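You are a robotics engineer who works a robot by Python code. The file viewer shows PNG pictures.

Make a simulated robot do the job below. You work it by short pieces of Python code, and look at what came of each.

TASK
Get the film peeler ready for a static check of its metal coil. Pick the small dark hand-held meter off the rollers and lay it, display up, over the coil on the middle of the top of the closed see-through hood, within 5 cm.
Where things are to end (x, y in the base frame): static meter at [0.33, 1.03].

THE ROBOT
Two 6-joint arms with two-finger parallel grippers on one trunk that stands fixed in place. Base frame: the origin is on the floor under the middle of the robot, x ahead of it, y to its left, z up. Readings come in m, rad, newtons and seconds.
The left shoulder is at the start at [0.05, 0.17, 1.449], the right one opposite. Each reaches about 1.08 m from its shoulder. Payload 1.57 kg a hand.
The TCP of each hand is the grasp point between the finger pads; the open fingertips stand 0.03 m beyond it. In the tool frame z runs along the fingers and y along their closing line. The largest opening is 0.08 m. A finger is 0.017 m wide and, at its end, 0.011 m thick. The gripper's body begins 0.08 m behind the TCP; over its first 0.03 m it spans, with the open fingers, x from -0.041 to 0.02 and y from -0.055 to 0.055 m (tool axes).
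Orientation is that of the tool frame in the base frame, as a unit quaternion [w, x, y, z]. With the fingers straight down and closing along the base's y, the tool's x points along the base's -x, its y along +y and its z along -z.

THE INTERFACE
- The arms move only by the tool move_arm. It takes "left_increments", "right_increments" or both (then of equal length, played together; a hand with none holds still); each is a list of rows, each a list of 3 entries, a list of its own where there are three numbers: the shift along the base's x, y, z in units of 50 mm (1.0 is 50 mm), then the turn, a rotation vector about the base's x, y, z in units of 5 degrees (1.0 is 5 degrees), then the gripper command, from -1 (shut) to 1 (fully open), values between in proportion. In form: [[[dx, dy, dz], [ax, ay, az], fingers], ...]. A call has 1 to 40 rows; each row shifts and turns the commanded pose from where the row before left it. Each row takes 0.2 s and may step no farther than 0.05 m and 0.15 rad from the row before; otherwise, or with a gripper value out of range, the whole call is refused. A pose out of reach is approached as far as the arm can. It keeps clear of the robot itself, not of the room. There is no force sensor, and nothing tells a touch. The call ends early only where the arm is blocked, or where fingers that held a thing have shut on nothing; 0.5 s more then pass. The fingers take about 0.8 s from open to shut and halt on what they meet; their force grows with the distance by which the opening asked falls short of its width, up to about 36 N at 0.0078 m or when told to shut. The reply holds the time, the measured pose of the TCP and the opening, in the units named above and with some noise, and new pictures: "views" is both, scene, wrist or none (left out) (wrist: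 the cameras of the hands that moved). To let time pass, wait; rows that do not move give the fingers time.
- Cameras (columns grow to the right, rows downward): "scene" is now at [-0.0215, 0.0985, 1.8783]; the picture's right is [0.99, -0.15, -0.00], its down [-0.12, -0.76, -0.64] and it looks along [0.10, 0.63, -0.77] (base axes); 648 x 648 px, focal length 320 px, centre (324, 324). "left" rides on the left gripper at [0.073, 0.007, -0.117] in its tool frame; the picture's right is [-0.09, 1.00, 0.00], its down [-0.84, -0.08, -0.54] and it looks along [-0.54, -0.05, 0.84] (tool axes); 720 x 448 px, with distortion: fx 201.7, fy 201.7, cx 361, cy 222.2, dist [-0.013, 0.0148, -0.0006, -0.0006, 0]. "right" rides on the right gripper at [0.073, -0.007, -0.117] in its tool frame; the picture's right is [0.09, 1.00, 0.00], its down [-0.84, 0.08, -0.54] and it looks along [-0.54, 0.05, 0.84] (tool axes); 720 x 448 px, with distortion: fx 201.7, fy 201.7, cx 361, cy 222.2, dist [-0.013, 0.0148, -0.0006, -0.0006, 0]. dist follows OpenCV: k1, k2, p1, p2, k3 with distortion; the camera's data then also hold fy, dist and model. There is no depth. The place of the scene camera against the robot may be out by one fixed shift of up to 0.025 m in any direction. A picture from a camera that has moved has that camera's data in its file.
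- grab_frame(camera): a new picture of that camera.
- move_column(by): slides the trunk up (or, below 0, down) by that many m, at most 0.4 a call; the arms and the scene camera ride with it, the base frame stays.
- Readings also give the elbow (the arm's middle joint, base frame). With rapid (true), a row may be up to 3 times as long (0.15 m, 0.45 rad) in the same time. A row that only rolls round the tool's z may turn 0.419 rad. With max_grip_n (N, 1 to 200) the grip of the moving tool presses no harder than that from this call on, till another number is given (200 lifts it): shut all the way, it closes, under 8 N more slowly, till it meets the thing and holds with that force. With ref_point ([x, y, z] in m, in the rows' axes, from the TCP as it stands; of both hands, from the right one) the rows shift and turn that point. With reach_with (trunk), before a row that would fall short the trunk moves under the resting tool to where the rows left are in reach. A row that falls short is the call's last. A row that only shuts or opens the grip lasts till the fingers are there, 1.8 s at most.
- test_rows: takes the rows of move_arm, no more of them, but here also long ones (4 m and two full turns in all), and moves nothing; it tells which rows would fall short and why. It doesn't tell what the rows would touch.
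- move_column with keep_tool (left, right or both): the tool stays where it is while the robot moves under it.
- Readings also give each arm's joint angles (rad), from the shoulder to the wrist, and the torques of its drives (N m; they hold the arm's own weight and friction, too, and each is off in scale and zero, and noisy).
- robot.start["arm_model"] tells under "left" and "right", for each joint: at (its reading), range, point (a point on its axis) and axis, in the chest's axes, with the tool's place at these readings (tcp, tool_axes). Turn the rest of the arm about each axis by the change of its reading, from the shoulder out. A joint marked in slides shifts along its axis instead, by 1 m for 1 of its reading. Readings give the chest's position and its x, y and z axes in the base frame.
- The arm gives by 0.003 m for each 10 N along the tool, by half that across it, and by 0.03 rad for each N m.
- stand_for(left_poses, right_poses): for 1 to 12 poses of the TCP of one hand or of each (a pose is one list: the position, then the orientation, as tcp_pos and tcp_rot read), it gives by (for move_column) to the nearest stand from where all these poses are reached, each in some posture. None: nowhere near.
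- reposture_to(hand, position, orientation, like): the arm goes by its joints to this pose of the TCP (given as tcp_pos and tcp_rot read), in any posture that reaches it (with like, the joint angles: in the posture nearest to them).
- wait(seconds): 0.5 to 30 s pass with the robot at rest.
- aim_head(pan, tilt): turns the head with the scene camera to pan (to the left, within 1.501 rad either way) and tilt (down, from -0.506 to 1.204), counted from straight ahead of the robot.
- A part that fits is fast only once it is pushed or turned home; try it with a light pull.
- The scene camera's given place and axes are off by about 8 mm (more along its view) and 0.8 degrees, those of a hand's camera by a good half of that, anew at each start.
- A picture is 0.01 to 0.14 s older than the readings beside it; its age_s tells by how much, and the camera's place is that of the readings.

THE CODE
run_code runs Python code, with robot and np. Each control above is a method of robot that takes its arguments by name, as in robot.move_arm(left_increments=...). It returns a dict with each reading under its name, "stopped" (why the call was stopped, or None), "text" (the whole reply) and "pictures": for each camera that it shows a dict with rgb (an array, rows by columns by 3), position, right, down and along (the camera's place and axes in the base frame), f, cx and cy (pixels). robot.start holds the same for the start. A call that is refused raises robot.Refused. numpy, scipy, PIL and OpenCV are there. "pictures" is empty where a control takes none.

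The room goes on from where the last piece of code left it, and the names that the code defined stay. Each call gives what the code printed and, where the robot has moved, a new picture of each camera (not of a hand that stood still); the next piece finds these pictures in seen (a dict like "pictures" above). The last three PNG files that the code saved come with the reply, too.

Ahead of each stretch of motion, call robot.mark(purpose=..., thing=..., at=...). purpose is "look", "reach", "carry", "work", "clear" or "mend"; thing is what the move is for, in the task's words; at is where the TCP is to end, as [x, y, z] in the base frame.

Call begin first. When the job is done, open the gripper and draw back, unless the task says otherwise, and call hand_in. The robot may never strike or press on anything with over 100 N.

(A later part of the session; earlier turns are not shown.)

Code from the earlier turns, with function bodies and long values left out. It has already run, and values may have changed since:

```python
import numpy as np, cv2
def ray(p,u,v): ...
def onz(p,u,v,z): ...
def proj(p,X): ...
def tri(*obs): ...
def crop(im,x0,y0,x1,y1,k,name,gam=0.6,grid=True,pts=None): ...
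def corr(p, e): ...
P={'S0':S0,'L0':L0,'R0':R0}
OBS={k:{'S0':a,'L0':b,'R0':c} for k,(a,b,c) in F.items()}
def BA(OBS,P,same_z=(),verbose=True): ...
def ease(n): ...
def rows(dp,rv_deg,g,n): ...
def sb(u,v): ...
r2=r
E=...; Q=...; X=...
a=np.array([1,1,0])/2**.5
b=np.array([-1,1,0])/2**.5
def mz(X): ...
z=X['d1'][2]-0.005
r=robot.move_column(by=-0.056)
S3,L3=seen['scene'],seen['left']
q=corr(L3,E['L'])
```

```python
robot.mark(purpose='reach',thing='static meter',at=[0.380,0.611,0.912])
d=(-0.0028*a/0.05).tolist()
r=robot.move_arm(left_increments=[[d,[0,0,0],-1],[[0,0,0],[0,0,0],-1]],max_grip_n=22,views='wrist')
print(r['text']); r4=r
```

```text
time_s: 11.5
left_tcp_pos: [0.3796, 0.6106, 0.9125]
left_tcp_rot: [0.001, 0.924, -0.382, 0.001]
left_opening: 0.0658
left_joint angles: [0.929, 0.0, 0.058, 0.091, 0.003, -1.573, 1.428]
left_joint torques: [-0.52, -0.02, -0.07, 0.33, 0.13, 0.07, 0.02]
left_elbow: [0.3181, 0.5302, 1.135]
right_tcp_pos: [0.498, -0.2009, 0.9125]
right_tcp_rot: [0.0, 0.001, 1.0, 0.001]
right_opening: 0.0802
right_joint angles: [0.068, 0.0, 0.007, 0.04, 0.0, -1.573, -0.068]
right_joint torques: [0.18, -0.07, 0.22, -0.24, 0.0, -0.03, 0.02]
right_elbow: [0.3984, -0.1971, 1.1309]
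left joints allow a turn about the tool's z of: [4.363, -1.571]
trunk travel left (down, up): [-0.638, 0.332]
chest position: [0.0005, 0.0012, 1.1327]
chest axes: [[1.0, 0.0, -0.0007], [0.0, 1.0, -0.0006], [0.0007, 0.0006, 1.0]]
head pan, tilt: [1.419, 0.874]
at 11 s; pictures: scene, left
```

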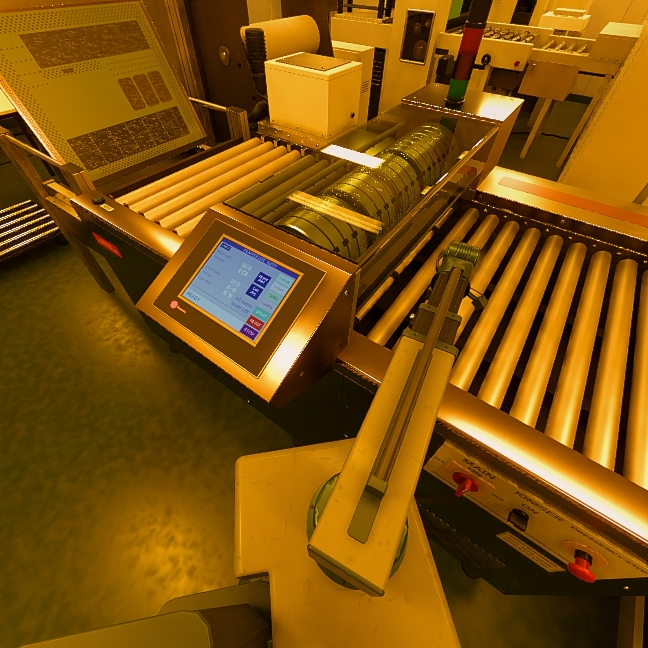

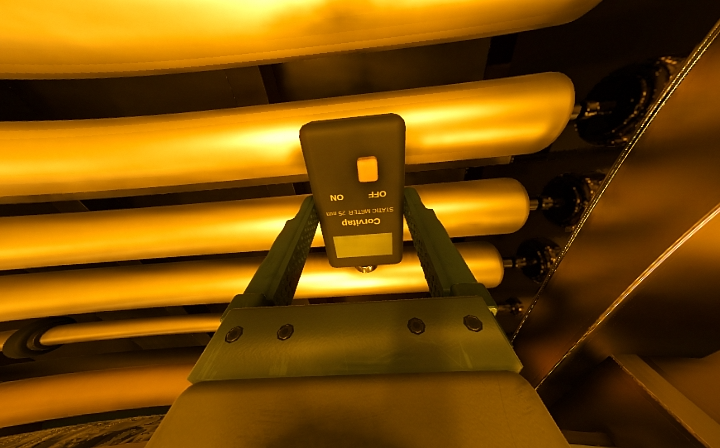

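```python
L4=seen['left']
robot.mark(purpose='carry',thing='static meter',at=[0.380,0.611,1.242])
r=robot.move_column(by=0.33)
print(r['text']); r5=r
```

```text
time_s: 15.7
left_tcp_pos: [0.38, 0.6106, 1.2412]
left_tcp_rot: [0.003, 0.925, -0.381, 0.001]
left_opening: 0.0653
left_joint angles: [0.93, 0.0, 0.058, 0.091, 0.002, -1.573, 1.428]
left_joint torques: [-0.02, -0.02, 0.18, 0.18, 0.03, -0.03, 0.0]
left_elbow: [0.3176, 0.5318, 1.463]
right_tcp_pos: [0.4979, -0.199, 1.2427]
right_tcp_rot: [0.0, 0.001, 1.0, 0.0]
right_opening: 0.0802
right_joint angles: [0.07, 0.0, 0.007, 0.04, 0.0, -1.573, -0.07]
right_joint torques: [0.59, -0.05, -0.17, -0.22, 0.01, -0.01, -0.03]
right_elbow: [0.3995, -0.1918, 1.4626]
trunk travel left (down, up): [-0.968, 0.002]
chest position: [0.0003, 0.0003, 1.4626]
chest axes: [[1.0, 0.0, -0.0009], [0.0, 1.0, -0.0007], [0.0009, 0.0007, 1.0]]
head pan, tilt: [1.419, 0.874]
at 16 s; pictures: scene, right, left
```

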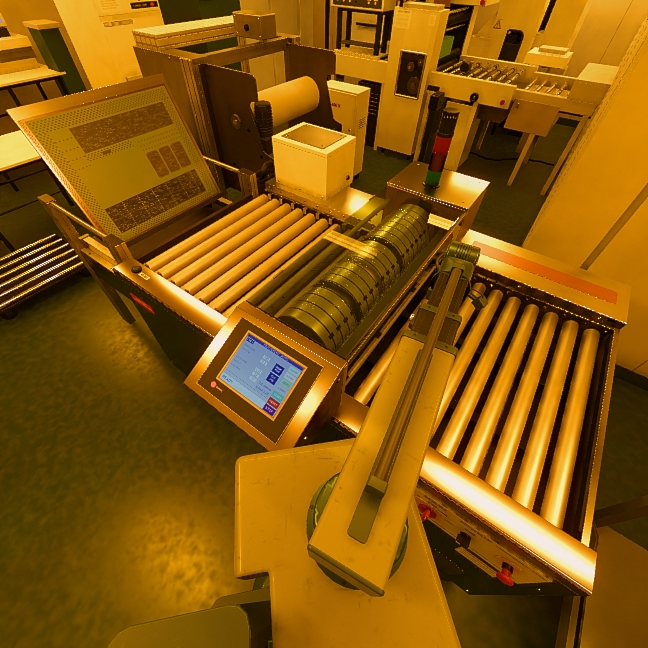

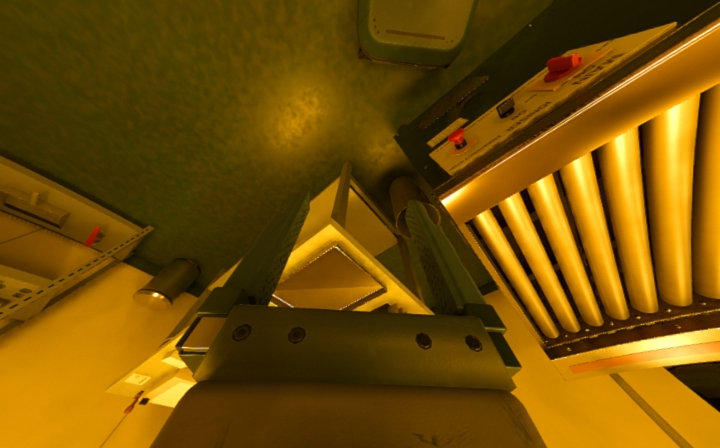

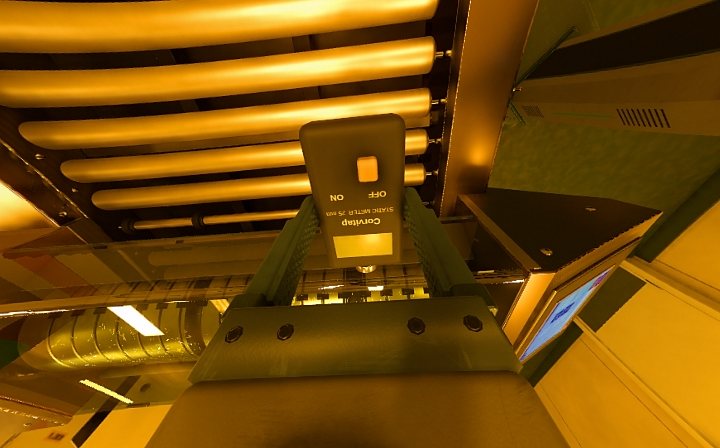

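```python
S5,L5=seen['scene'],seen['left']
P.update(S5=S5,L5=L5)
Q={c:corr(P[c],E[c[0]]) for c in P}
def zb(q,u,v,bb):
    o,d=ray(q,u,v);return mz(o+d*(bb-o@b)/(d@b))
for c,uv in (('S0',(455.5,217)),('S2',(445.5,187.5)),('S2',(480,151)),('L1',(20,321)),('L1',(180,309.5)),('L1',(520,291))):
    print(c,[zb(Q[c],*uv,bb) for bb in (0.31,0.32,0.33)])
crop(L5['rgb'],0,230,260,448,4,'a.png',gam=0.6)
crop(L5['rgb'],440,210,580,370,7,'b.png',gam=0.6)
crop(S3['rgb'],200,80,520,290,4,'c.png',gam=0.6)
cur=np.array(r5['left_tcp_pos'])
sh=np.array([0.048,0.17,cur[2]]);g=np.array([0.33,1.03,cur[2]]);u=(g-sh)/np.linalg.norm(g-sh)
for back in (0,0.008,0.012,0.016,0.02):
    print(back,(g-u*back).round(4),robot.test_rows(left_increments=rows(g-u*back-cur,[0,0,0],-1,16))['text'])
```

```text
S0 [array([1.2638, 0.31  , 1.214 ]), array([1.3167, 0.32  , 1.1845]), array([1.3695, 0.33  , 1.1549])]
S2 [array([0.9698, 0.31  , 1.1907]), array([1.0101, 0.32  , 1.1714]), array([1.0505, 0.33  , 1.152 ])]
S2 [array([1.2599, 0.31  , 1.197 ]), array([1.3131, 0.32  , 1.1779]), array([1.3663, 0.33  , 1.1589])]
L1 [array([1.1577, 0.31  , 1.179 ]), array([1.179 , 0.32  , 1.1714]), array([1.2002, 0.33  , 1.1637])]
L1 [array([0.9552, 0.31  , 1.182 ]), array([0.9672, 0.32  , 1.1746]), array([0.9791, 0.33  , 1.1671])]
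L1 [array([0.5209, 0.31  , 1.181 ]), array([0.5129, 0.32  , 1.1734]), array([0.5049, 0.33  , 1.1659])]
0 [0.33   1.03   1.2412] left hand would fall short: row 14, 15, 16 (row 14: joint 2, 3 at its end (1 is at the shoulder); short by 0.016 m and 0.0 rad; no clear posture reaches the last pose from here; with reach_with the robot looks for a place from which the rows are in reach)
0.008 [0.3275 1.0224 1.2412] left hand would fall short: row 14, 15, 16 (row 14: joint 2, 3 at its end (1 is at the shoulder); short by 0.007 m and 0.0 rad; no clear posture reaches the last pose from here; with reach_with the robot looks for a place from which the rows are in reach)
0.012 [0.3263 1.0186 1.2412] left hand would fall short: row 15, 16 (row 15: joint 2, 3 at its end (1 is at the shoulder); short by 0.015 m and 0.0 rad; no clear posture reaches the last pose from here; with reach_with the robot looks for a place from which the rows are in reach)
0.016 [0.325  1.0148 1.2412] left hand would fall short: row 15, 16 (row 15: joint 2, 3 at its end (1 is at the shoulder); short by 0.012 m and 0.0 rad; no clear posture reaches the last pose from here; with reach_with the robot looks for a place from which the rows are in reach)
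0.02 [0.3238 1.011  1.2412] left hand would fall short: row 15, 16 (row 15: joint 2, 3 at its end (1 is at the shoulder); short by 0.008 m and 0.0 rad; no clear posture reaches the last pose from here; with reach_with the robot looks for a place from which the rows are in reach)
at 16 s; pictures: scene, a.png, b.png, c.png
```

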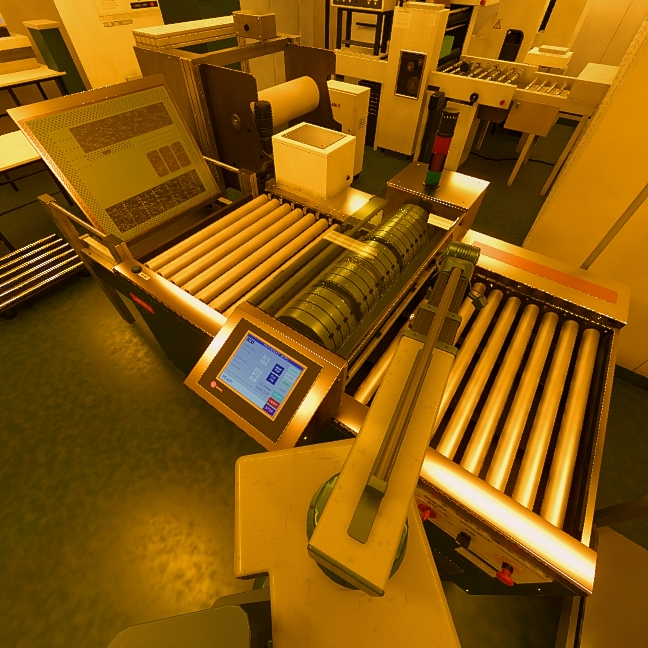

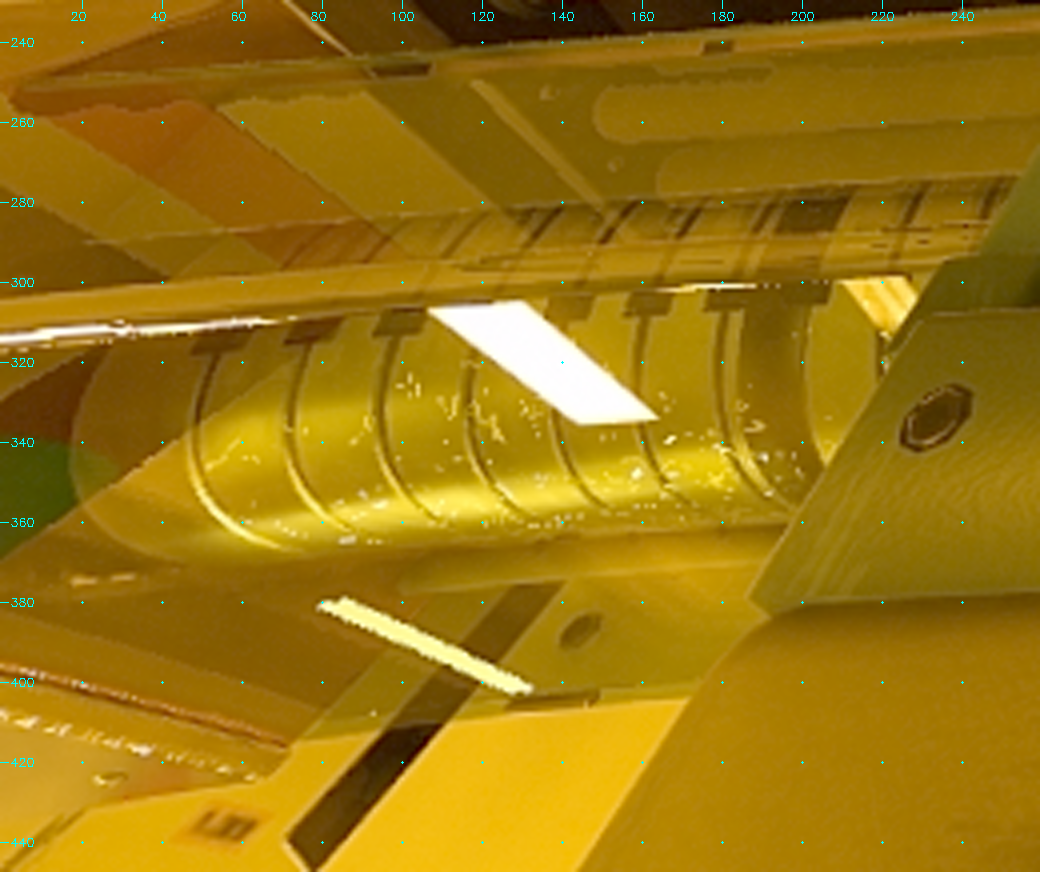

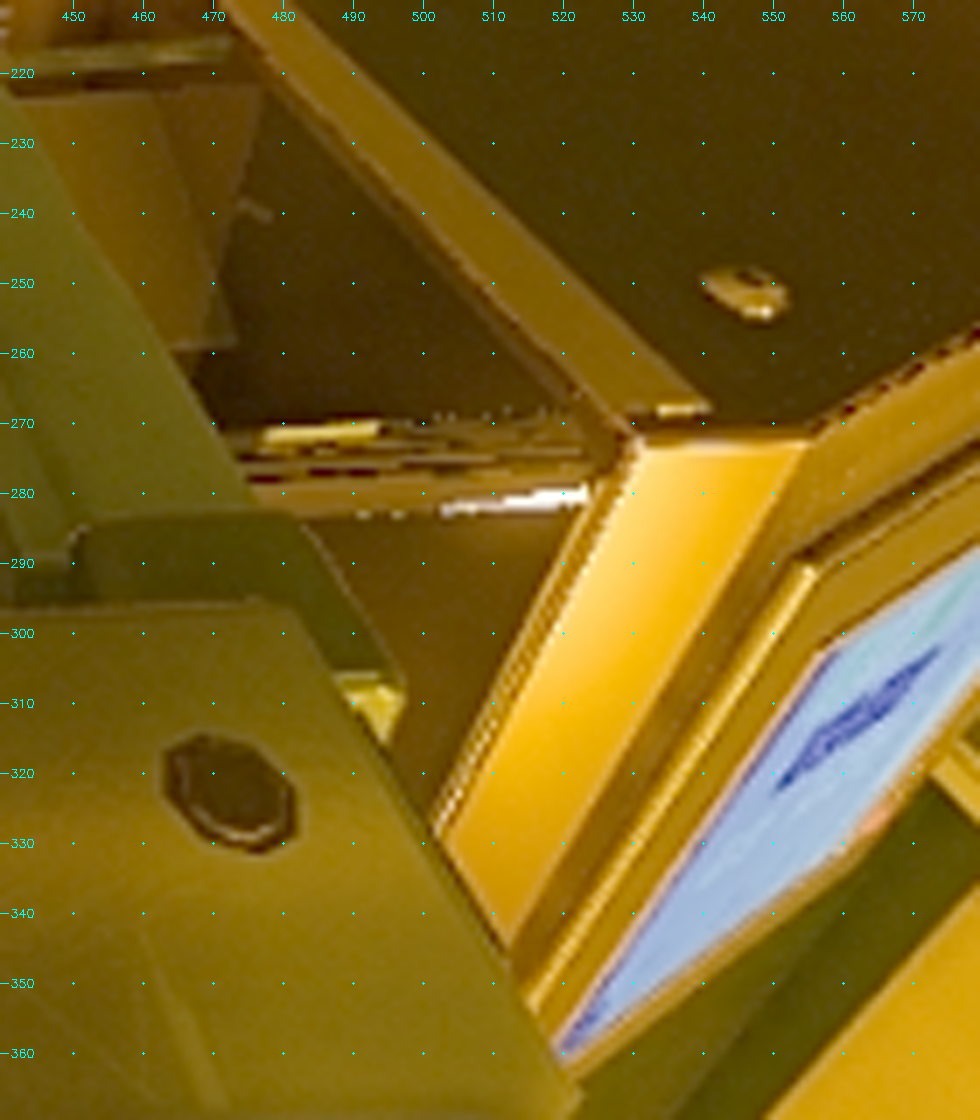

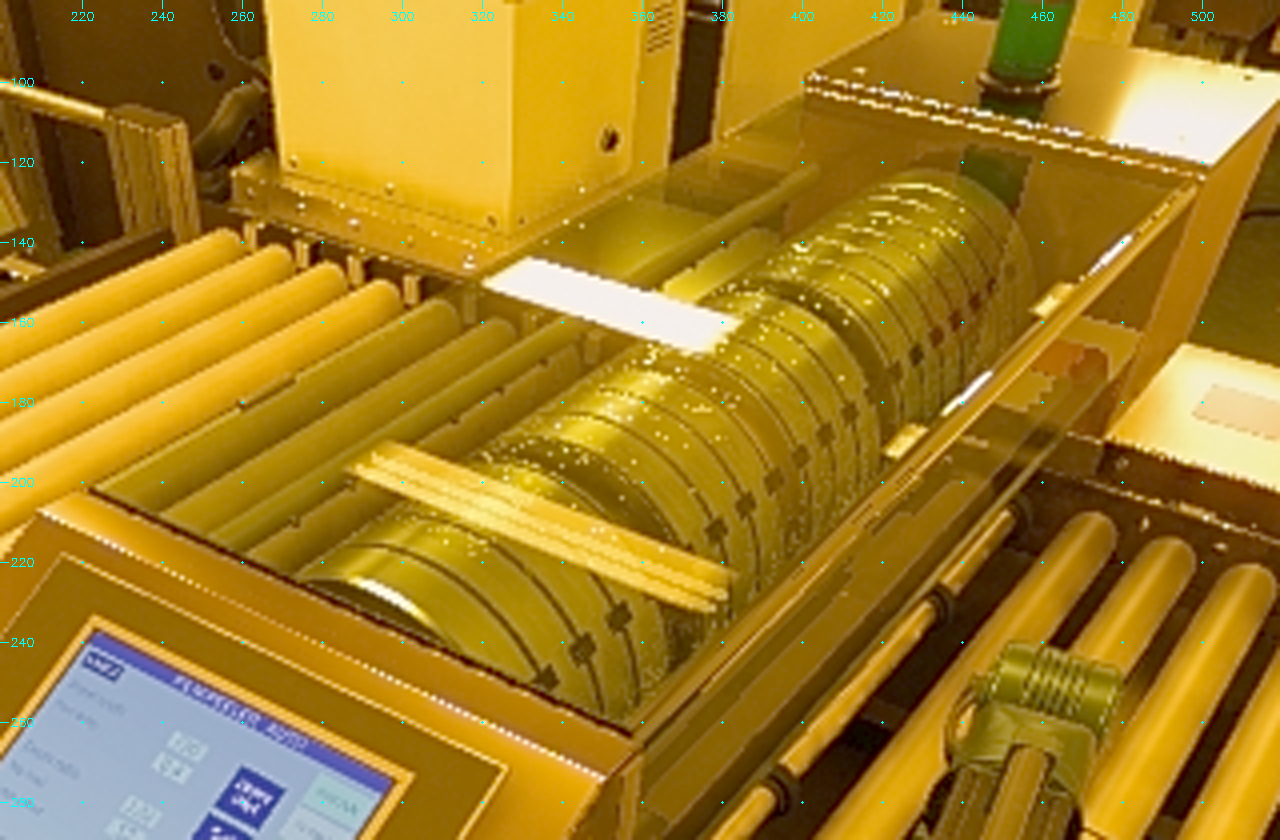

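```python
ax=np.cross([0,0,-1],u)
for tilt in (0,1.5):
  for back in (0.02,0.023,0.026,0.029,0.032,0.035):
    print(tilt,back,(g-u*back).round(4),robot.test_rows(left_increments=rows(g-u*back-cur,ax*tilt,-1,16))['text'][:140])
q=Q['L5']
zt=cur[2]-0.0141-0.005
cs=np.array([onz(q,*uv,zt) for uv in ((297.5,122.5),(405.5,112.5),(401,264),(330.5,268))])
print('meter centre - tcp',(cs.mean(0)-cur).round(4),[np.linalg.norm(cs[i]-cs[i-1]).round(4) for i in range(4)])
```

```text
0 0.02 [0.3238 1.011  1.2412] left hand would fall short: row 15, 16 (row 15: joint 2, 3 at its end (1 is at the shoulder); short by 0.008 m and 0.0 rad; no clear posture
0 0.023 [0.3228 1.0081 1.2412] left hand would fall short: row 15, 16 (row 15: joint 2, 3 at its end (1 is at the shoulder); short by 0.004 m and 0.0 rad; no clear posture
0 0.026 [0.3219 1.0053 1.2412] left hand would fall short: row 16 (row 16: joint 2, 3 at its end (1 is at the shoulder); short by 0.005 m and 0.0 rad; no clear posture rea
0 0.029 [0.321  1.0024 1.2412] every row is in reach
0 0.032 [0.32   0.9996 1.2412] every row is in reach
0 0.035 [0.3191 0.9967 1.2412] every row is in reach
1.5 0.02 [0.3238 1.011  1.2412] left hand would fall short: row 16 (row 16: joint 2, 3 at its end (1 is at the shoulder); short by 0.006 m and 0.0 rad; no clear posture rea
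1.5 0.023 [0.3228 1.0081 1.2412] every row is in reach
1.5 0.026 [0.3219 1.0053 1.2412] every row is in reach
1.5 0.029 [0.321  1.0024 1.2412] every row is in reach
1.5 0.032 [0.32   0.9996 1.2412] every row is in reach
1.5 0.035 [0.3191 0.9967 1.2412] every row is in reach
meter centre - tcp [ 0.0002  0.0015 -0.0191] [np.float64(0.1226), np.float64(0.0653), np.float64(0.1227), np.float64(0.0653)]
at 16 s; pictures: scene
```

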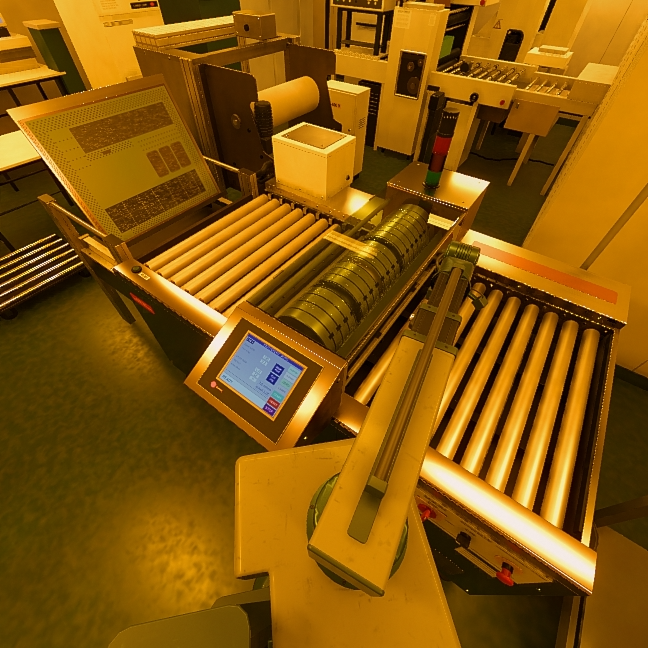

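```python
tgt=g-u*0.026
rw=rows(tgt-cur,ax*1.0,-1,16)
t=robot.test_rows(left_increments=rw)['text'];print(t)
if 'every row' in t:
    robot.mark(purpose='carry',thing='static meter',at=tgt.round(3).tolist())
    r=robot.move_arm(left_increments=rw,views='both')
    print(r['text']); r6=r
```

```text
every row is in reach
time_s: 19.3
left_tcp_pos: [0.3221, 1.0043, 1.2409]
left_tcp_rot: [-0.01, 0.924, -0.383, -0.002]
left_opening: 0.0653
left_joint angles: [1.255, 0.0, 0.234, 0.237, -0.002, -1.552, 1.101]
left_joint torques: [0.45, -0.02, 0.53, 0.46, -0.01, 0.07, -0.02]
left_elbow: [0.2875, 0.907, 1.464]
right_tcp_pos: [0.4978, -0.1987, 1.2429]
right_tcp_rot: [0.0, 0.001, 1.0, 0.0]
right_opening: 0.0802
right_joint angles: [0.07, 0.0, 0.007, 0.04, 0.0, -1.573, -0.07]
right_joint torques: [-0.04, -0.05, 0.09, 0.03, 0.0, -0.05, 0.03]
right_elbow: [0.3976, -0.1955, 1.462]
left joints allow a turn about the tool's z of: [4.014, -1.92]
trunk travel left (down, up): [-0.968, 0.002]
chest position: [0.0006, 0.002, 1.4624]
chest axes: [[1.0, 0.0, -0.0008], [0.0, 1.0, -0.0014], [0.0008, 0.0014, 1.0]]
head pan, tilt: [1.419, 0.874]
at 19 s; pictures: scene, left
```

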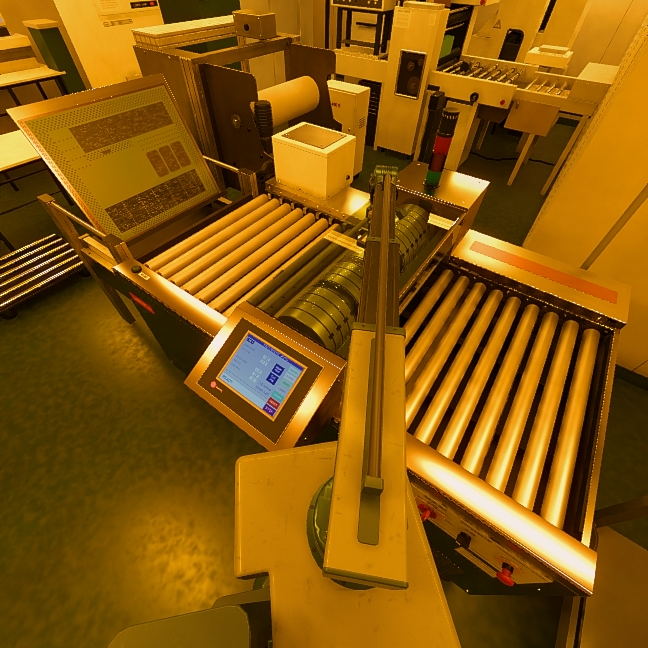

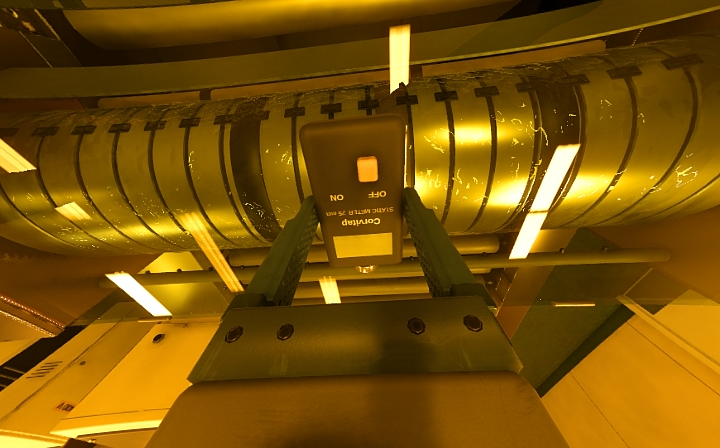

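```python
S6,L6=seen['scene'],seen['left']
P.update(S6=S6,L6=L6)
Q={c:corr(P[c],E[c[0]]) for c in P}
crop(L6['rgb'],490,250,720,400,5,'a.png',gam=0.6)
crop(L6['rgb'],0,260,230,400,5,'b.png',gam=0.6)
crop(L6['rgb'],270,10,470,280,4,'c.png',gam=0.6)
for c,uv in (('L6',(573,304)),('L6',(160,316)),('L6',(520,307)),('L5',(128,402.5)),('L5',(160,404.5)),('L1',(160,411.7)),('S0',(273,274)),('S2',(262.3,201.2)),('S3',(240,191.5))):
    print(c,[zb(Q[c],*uv,bb) for bb in (0.67,0.68,0.69)])
```

```text
L6 [array([0.6741, 0.67  , 1.1854]), array([0.6643, 0.68  , 1.1788]), array([0.6545, 0.69  , 1.1723])]
L6 [array([1.2609, 0.67  , 1.1815]), array([1.2737, 0.68  , 1.1747]), array([1.2865, 0.69  , 1.168 ])]
L6 [array([0.7408, 0.67  , 1.188 ]), array([0.7336, 0.68  , 1.1816]), array([0.7264, 0.69  , 1.1751])]
L5 [array([1.3033, 0.67  , 1.1691]), array([1.3138, 0.68  , 1.1659]), array([1.3244, 0.69  , 1.1626])]
L5 [array([1.2203, 0.67  , 1.1784]), array([1.2294, 0.68  , 1.1753]), array([1.2385, 0.69  , 1.1722])]
L1 [array([1.2097, 0.67  , 1.1785]), array([1.2186, 0.68  , 1.1756]), array([1.2275, 0.69  , 1.1727])]
S0 [array([0.6119, 0.67  , 1.1944]), array([0.6213, 0.68  , 1.1826]), array([0.6307, 0.69  , 1.1708])]
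S2 [array([0.6082, 0.67  , 1.1882]), array([0.6175, 0.68  , 1.1807]), array([0.6269, 0.69  , 1.1732])]
S3 [array([0.5408, 0.67  , 1.1864]), array([0.5491, 0.68  , 1.1799]), array([0.5573, 0.69  , 1.1733])]
at 19 s; pictures: a.png, b.png, c.png
```

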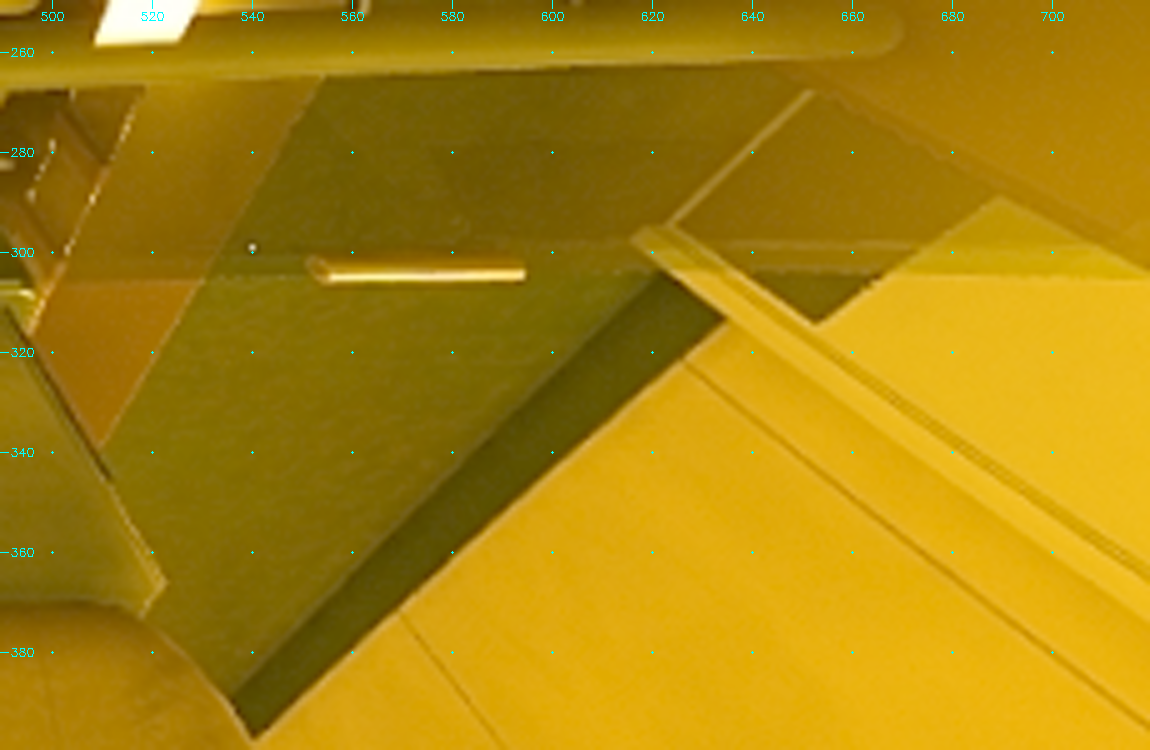

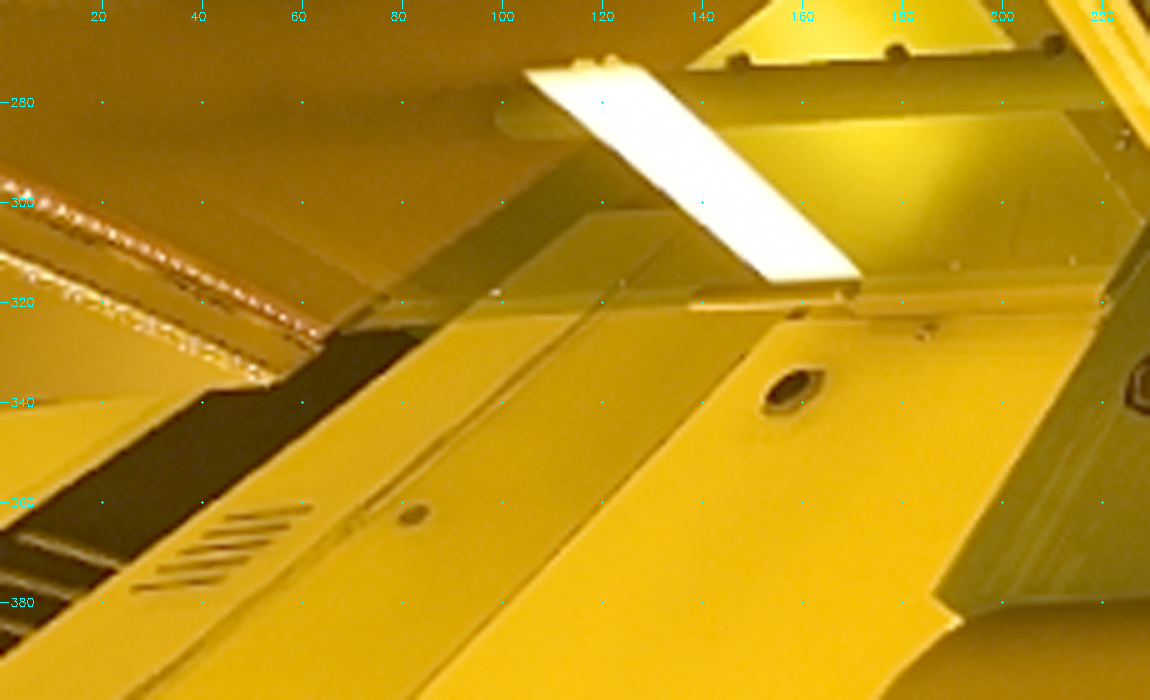

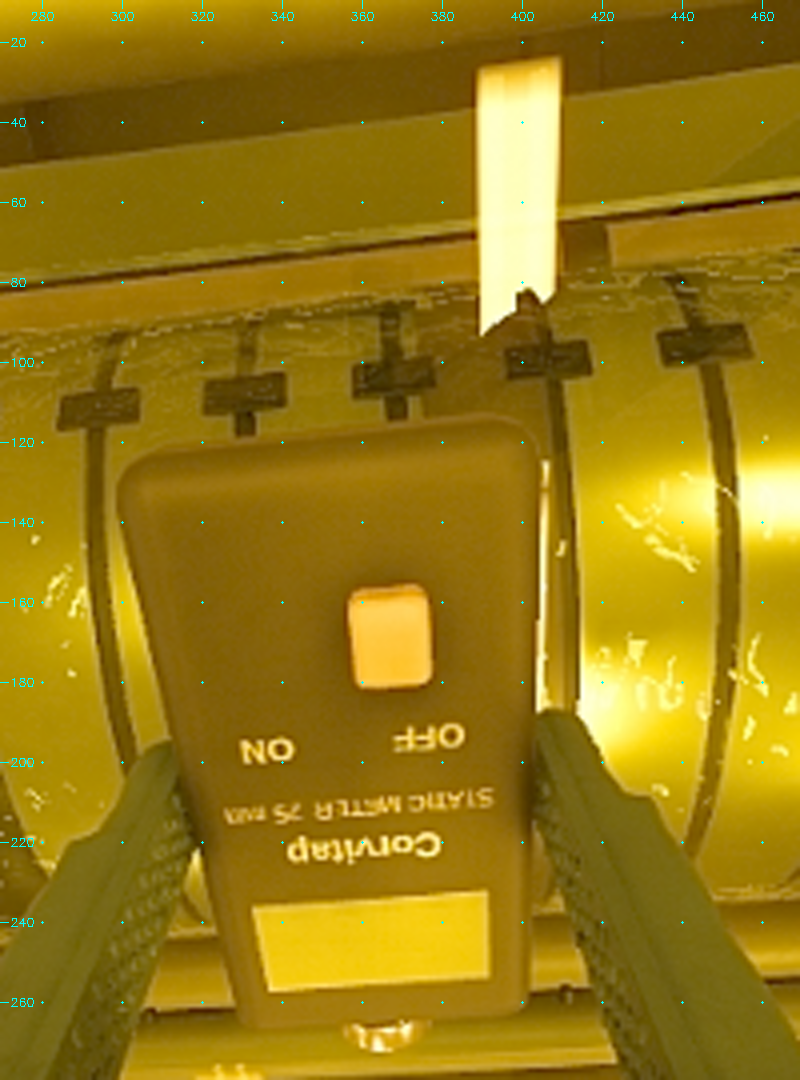

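```python
robot.mark(purpose='carry',thing='static meter',at=[0.322,1.004,1.208])
r=robot.move_column(by=-0.034)
print(r['text']); r7=r
```

```text
time_s: 20.5
left_tcp_pos: [0.3218, 1.0042, 1.2109]
left_tcp_rot: [-0.01, 0.924, -0.383, -0.002]
left_opening: 0.0654
left_joint angles: [1.257, 0.0, 0.234, 0.237, -0.002, -1.552, 1.101]
left_joint torques: [0.34, 0.0, -0.1, -0.1, 0.06, 0.1, -0.03]
left_elbow: [0.2891, 0.9046, 1.4324]
right_tcp_pos: [0.4981, -0.1994, 1.2132]
right_tcp_rot: [0.0, 0.001, 1.0, 0.0]
right_opening: 0.0802
right_joint angles: [0.068, 0.0, 0.007, 0.04, 0.0, -1.573, -0.068]
right_joint torques: [0.62, -0.05, 0.03, 0.24, 0.04, -0.04, -0.03]
right_elbow: [0.3972, -0.1948, 1.4346]
trunk travel left (down, up): [-0.937, 0.033]
chest position: [0.001, 0.0026, 1.4318]
chest axes: [[1.0, 0.0, -0.0007], [0.0, 1.0, -0.0014], [0.0007, 0.0014, 1.0]]
head pan, tilt: [1.419, 0.874]
stopped: the arm was blocked; the commanded pose is now the measured one
at 20 s; pictures: scene, right, left
```

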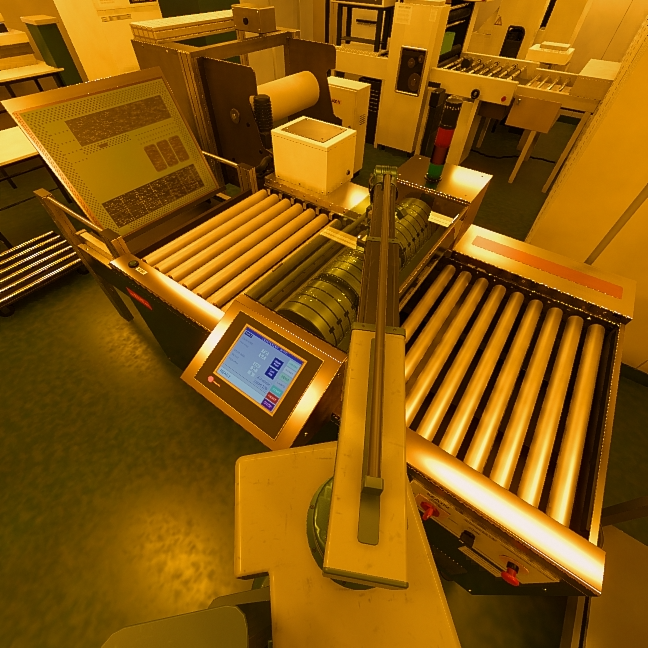

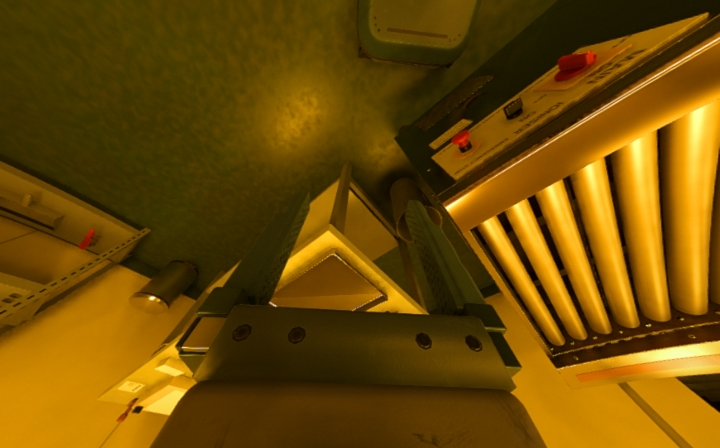

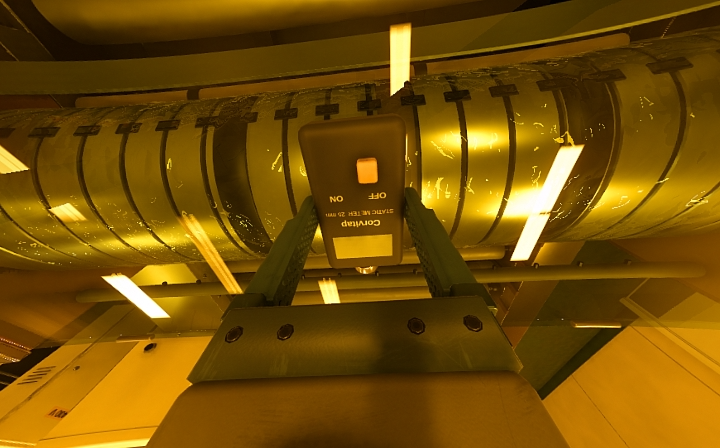

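```python
L7=seen['left']
robot.mark(purpose='clear',thing='static meter',at=[0.322,1.004,1.242])
r=robot.move_arm(left_increments=[[[0,0,0],[0,0,0],1]],views='wrist')
print(r['left_tcp_pos'],r['left_opening'],r['stopped']); r8=r
L8=r['pictures']['left']
crop(L8['rgb'],270,90,450,290,4,'a.png',gam=0.6)
if r['left_opening']>0.077:
    r=robot.move_column(by=0.031)
    print(r['text']); r9=r
```

```text
[0.3262, 1.0092, 1.2107] 0.0774 None
time_s: 22.3
left_tcp_pos: [0.322, 1.0048, 1.2404]
left_tcp_rot: [-0.008, 0.924, -0.382, -0.001]
left_opening: 0.0799
left_joint angles: [1.257, 0.0, 0.236, 0.237, -0.002, -1.553, 1.101]
left_joint torques: [-0.57, -0.03, 0.31, 0.34, 0.0, 0.09, 0.05]
left_elbow: [0.2892, 0.905, 1.4609]
right_tcp_pos: [0.498, -0.1982, 1.2415]
right_tcp_rot: [0.0, 0.001, 1.0, 0.0]
right_opening: 0.0802
right_joint angles: [0.068, 0.0, 0.009, 0.042, 0.0, -1.573, -0.068]
right_joint torques: [0.59, -0.06, 0.2, -0.07, 0.04, -0.03, -0.04]
right_elbow: [0.3991, -0.1937, 1.4618]
trunk travel left (down, up): [-0.968, 0.002]
chest position: [0.002, 0.0016, 1.4614]
chest axes: [[1.0, 0.0, -0.0008], [0.0, 1.0, -0.0013], [0.0008, 0.0013, 1.0]]
head pan, tilt: [1.419, 0.874]
at 22 s; pictures: scene, right, left, a.png
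```

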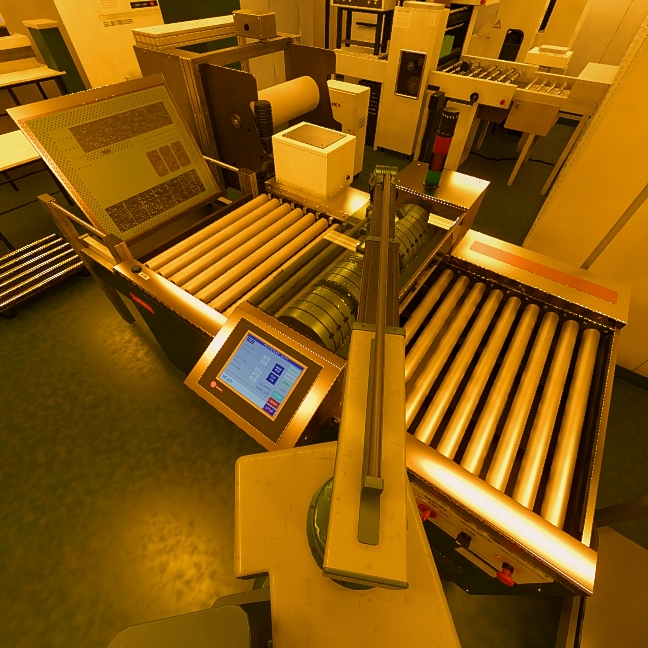

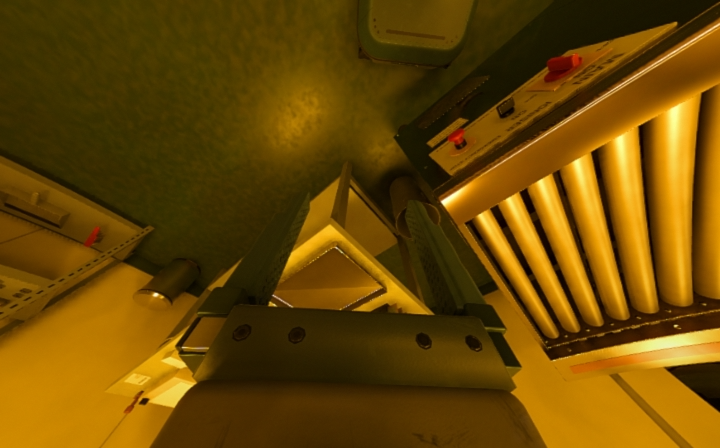

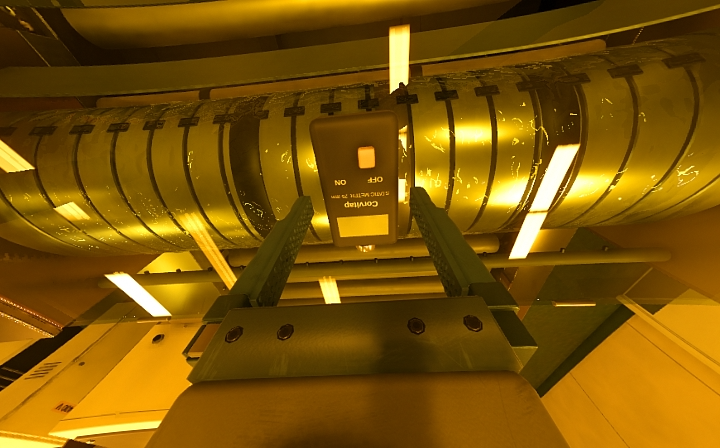

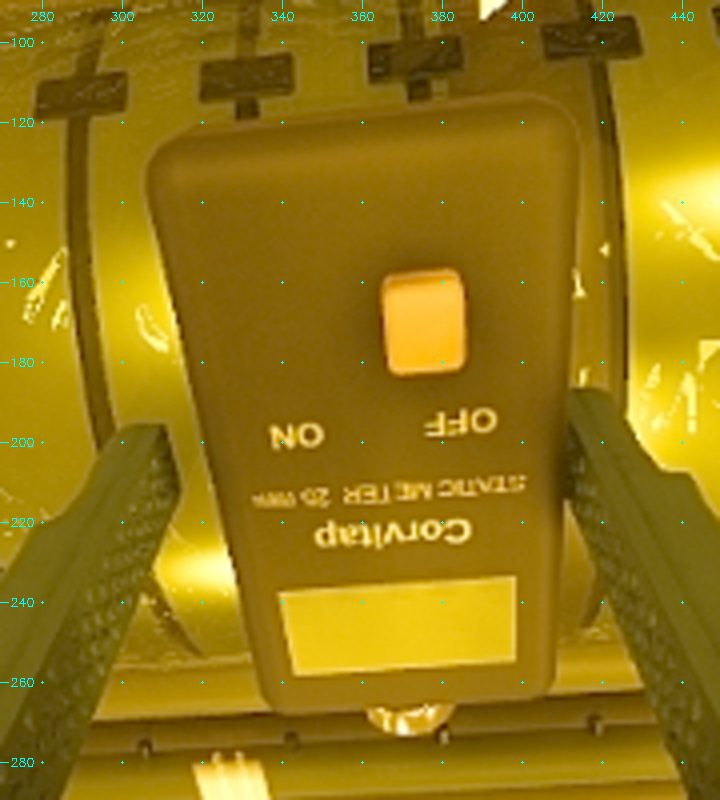

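```python
L9=seen['left']
p0=np.array(r9['left_tcp_pos']);p1=p0-b*0.22;p2=np.array([0.48,0.70,p0[2]])
ts=np.r_[0,np.cumsum(ease(13))][:,None]
pts=(1-ts)**2*p0+2*ts*(1-ts)*p1+ts**2*p2
rw=[[(d/0.05).tolist(),(-ax*w/5).tolist(),1] for d,w in zip(np.diff(pts,axis=0),ease(13))]
t=robot.test_rows(left_increments=rw)['text'];print(t)
if 'every row' in t:
    robot.mark(purpose='clear',thing='static meter',at=p2.round(3).tolist())
    r=robot.move_arm(left_increments=rw,views='both')
    print(r['text']); r10=r
    S10=r['pictures']['scene'];qs=corr(S10,E['S'])
    crop(S10['rgb'],320,190,440,300,8,'a.png',gam=0.7,pts=proj(qs,[0.33,1.03,1.196]))
q=corr(L9,E['L'])
cs=np.array([onz(q,*uv,1.191) for uv in ((308,118),(398,110),(396,243),(334,247))])
print('meter centre',cs.mean(0).round(4),'off by',np.linalg.norm(cs.mean(0)[:2]-[.33,1.03]).round(4))
```

```text
every row is in reach
time_s: 25.3
left_tcp_pos: [0.4812, 0.7008, 1.2407]
left_tcp_rot: [0.0, 0.924, -0.382, -0.002]
left_opening: 0.0799
left_joint angles: [0.888, 0.0, 0.14, 0.141, -0.003, -1.571, 1.47]
left_joint torques: [-0.22, -0.01, 0.43, 0.37, 0.09, -0.08, 0.02]
left_elbow: [0.4161, 0.6218, 1.461]
right_tcp_pos: [0.4978, -0.1983, 1.242]
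right_tcp_rot: [0.0, 0.001, 1.0, 0.0]
right_opening: 0.0802
right_joint angles: [0.068, 0.0, 0.007, 0.04, 0.0, -1.573, -0.068]
right_joint torques: [0.4, -0.05, -0.18, 0.04, 0.0, -0.03, 0.0]
right_elbow: [0.3961, -0.1934, 1.463]
left joints allow a turn about the tool's z of: [4.363, -1.396]
trunk travel left (down, up): [-0.968, 0.002]
chest position: [0.0007, 0.0005, 1.4626]
chest axes: [[1.0, 0.0, -0.0009], [0.0, 1.0, -0.0008], [0.0009, 0.0008, 1.0]]
head pan, tilt: [1.419, 0.874]
meter centre [0.3204 1.0066 1.191 ] off by 0.0253
at 25 s; pictures: scene, left, a.png
```

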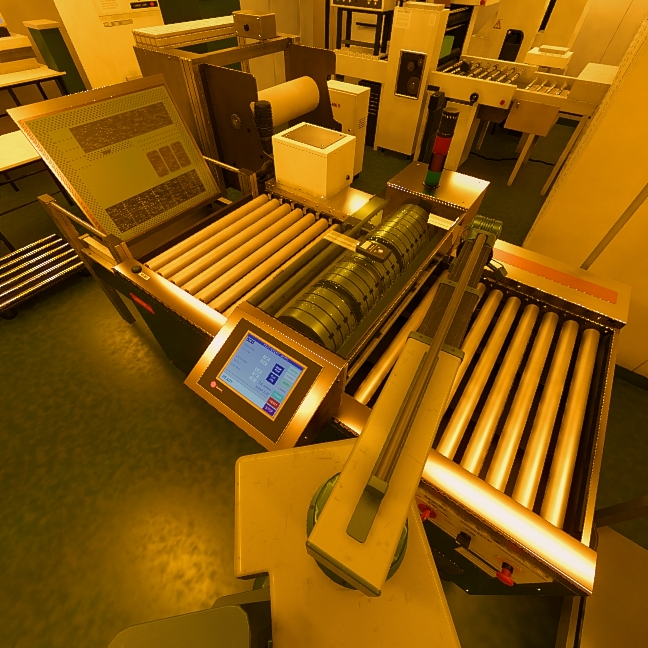

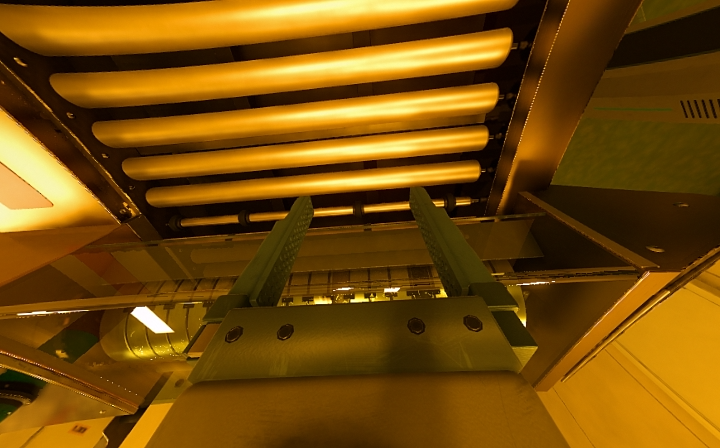

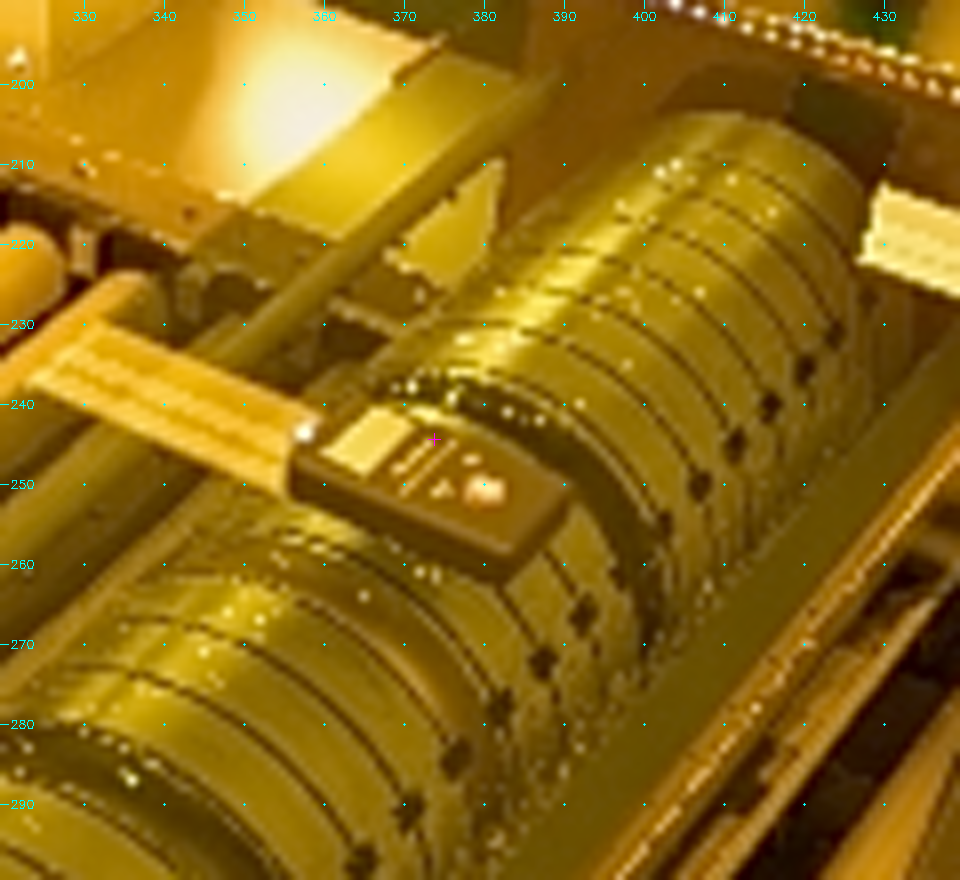

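Request:
hand_in()

```text
Handed in.
```

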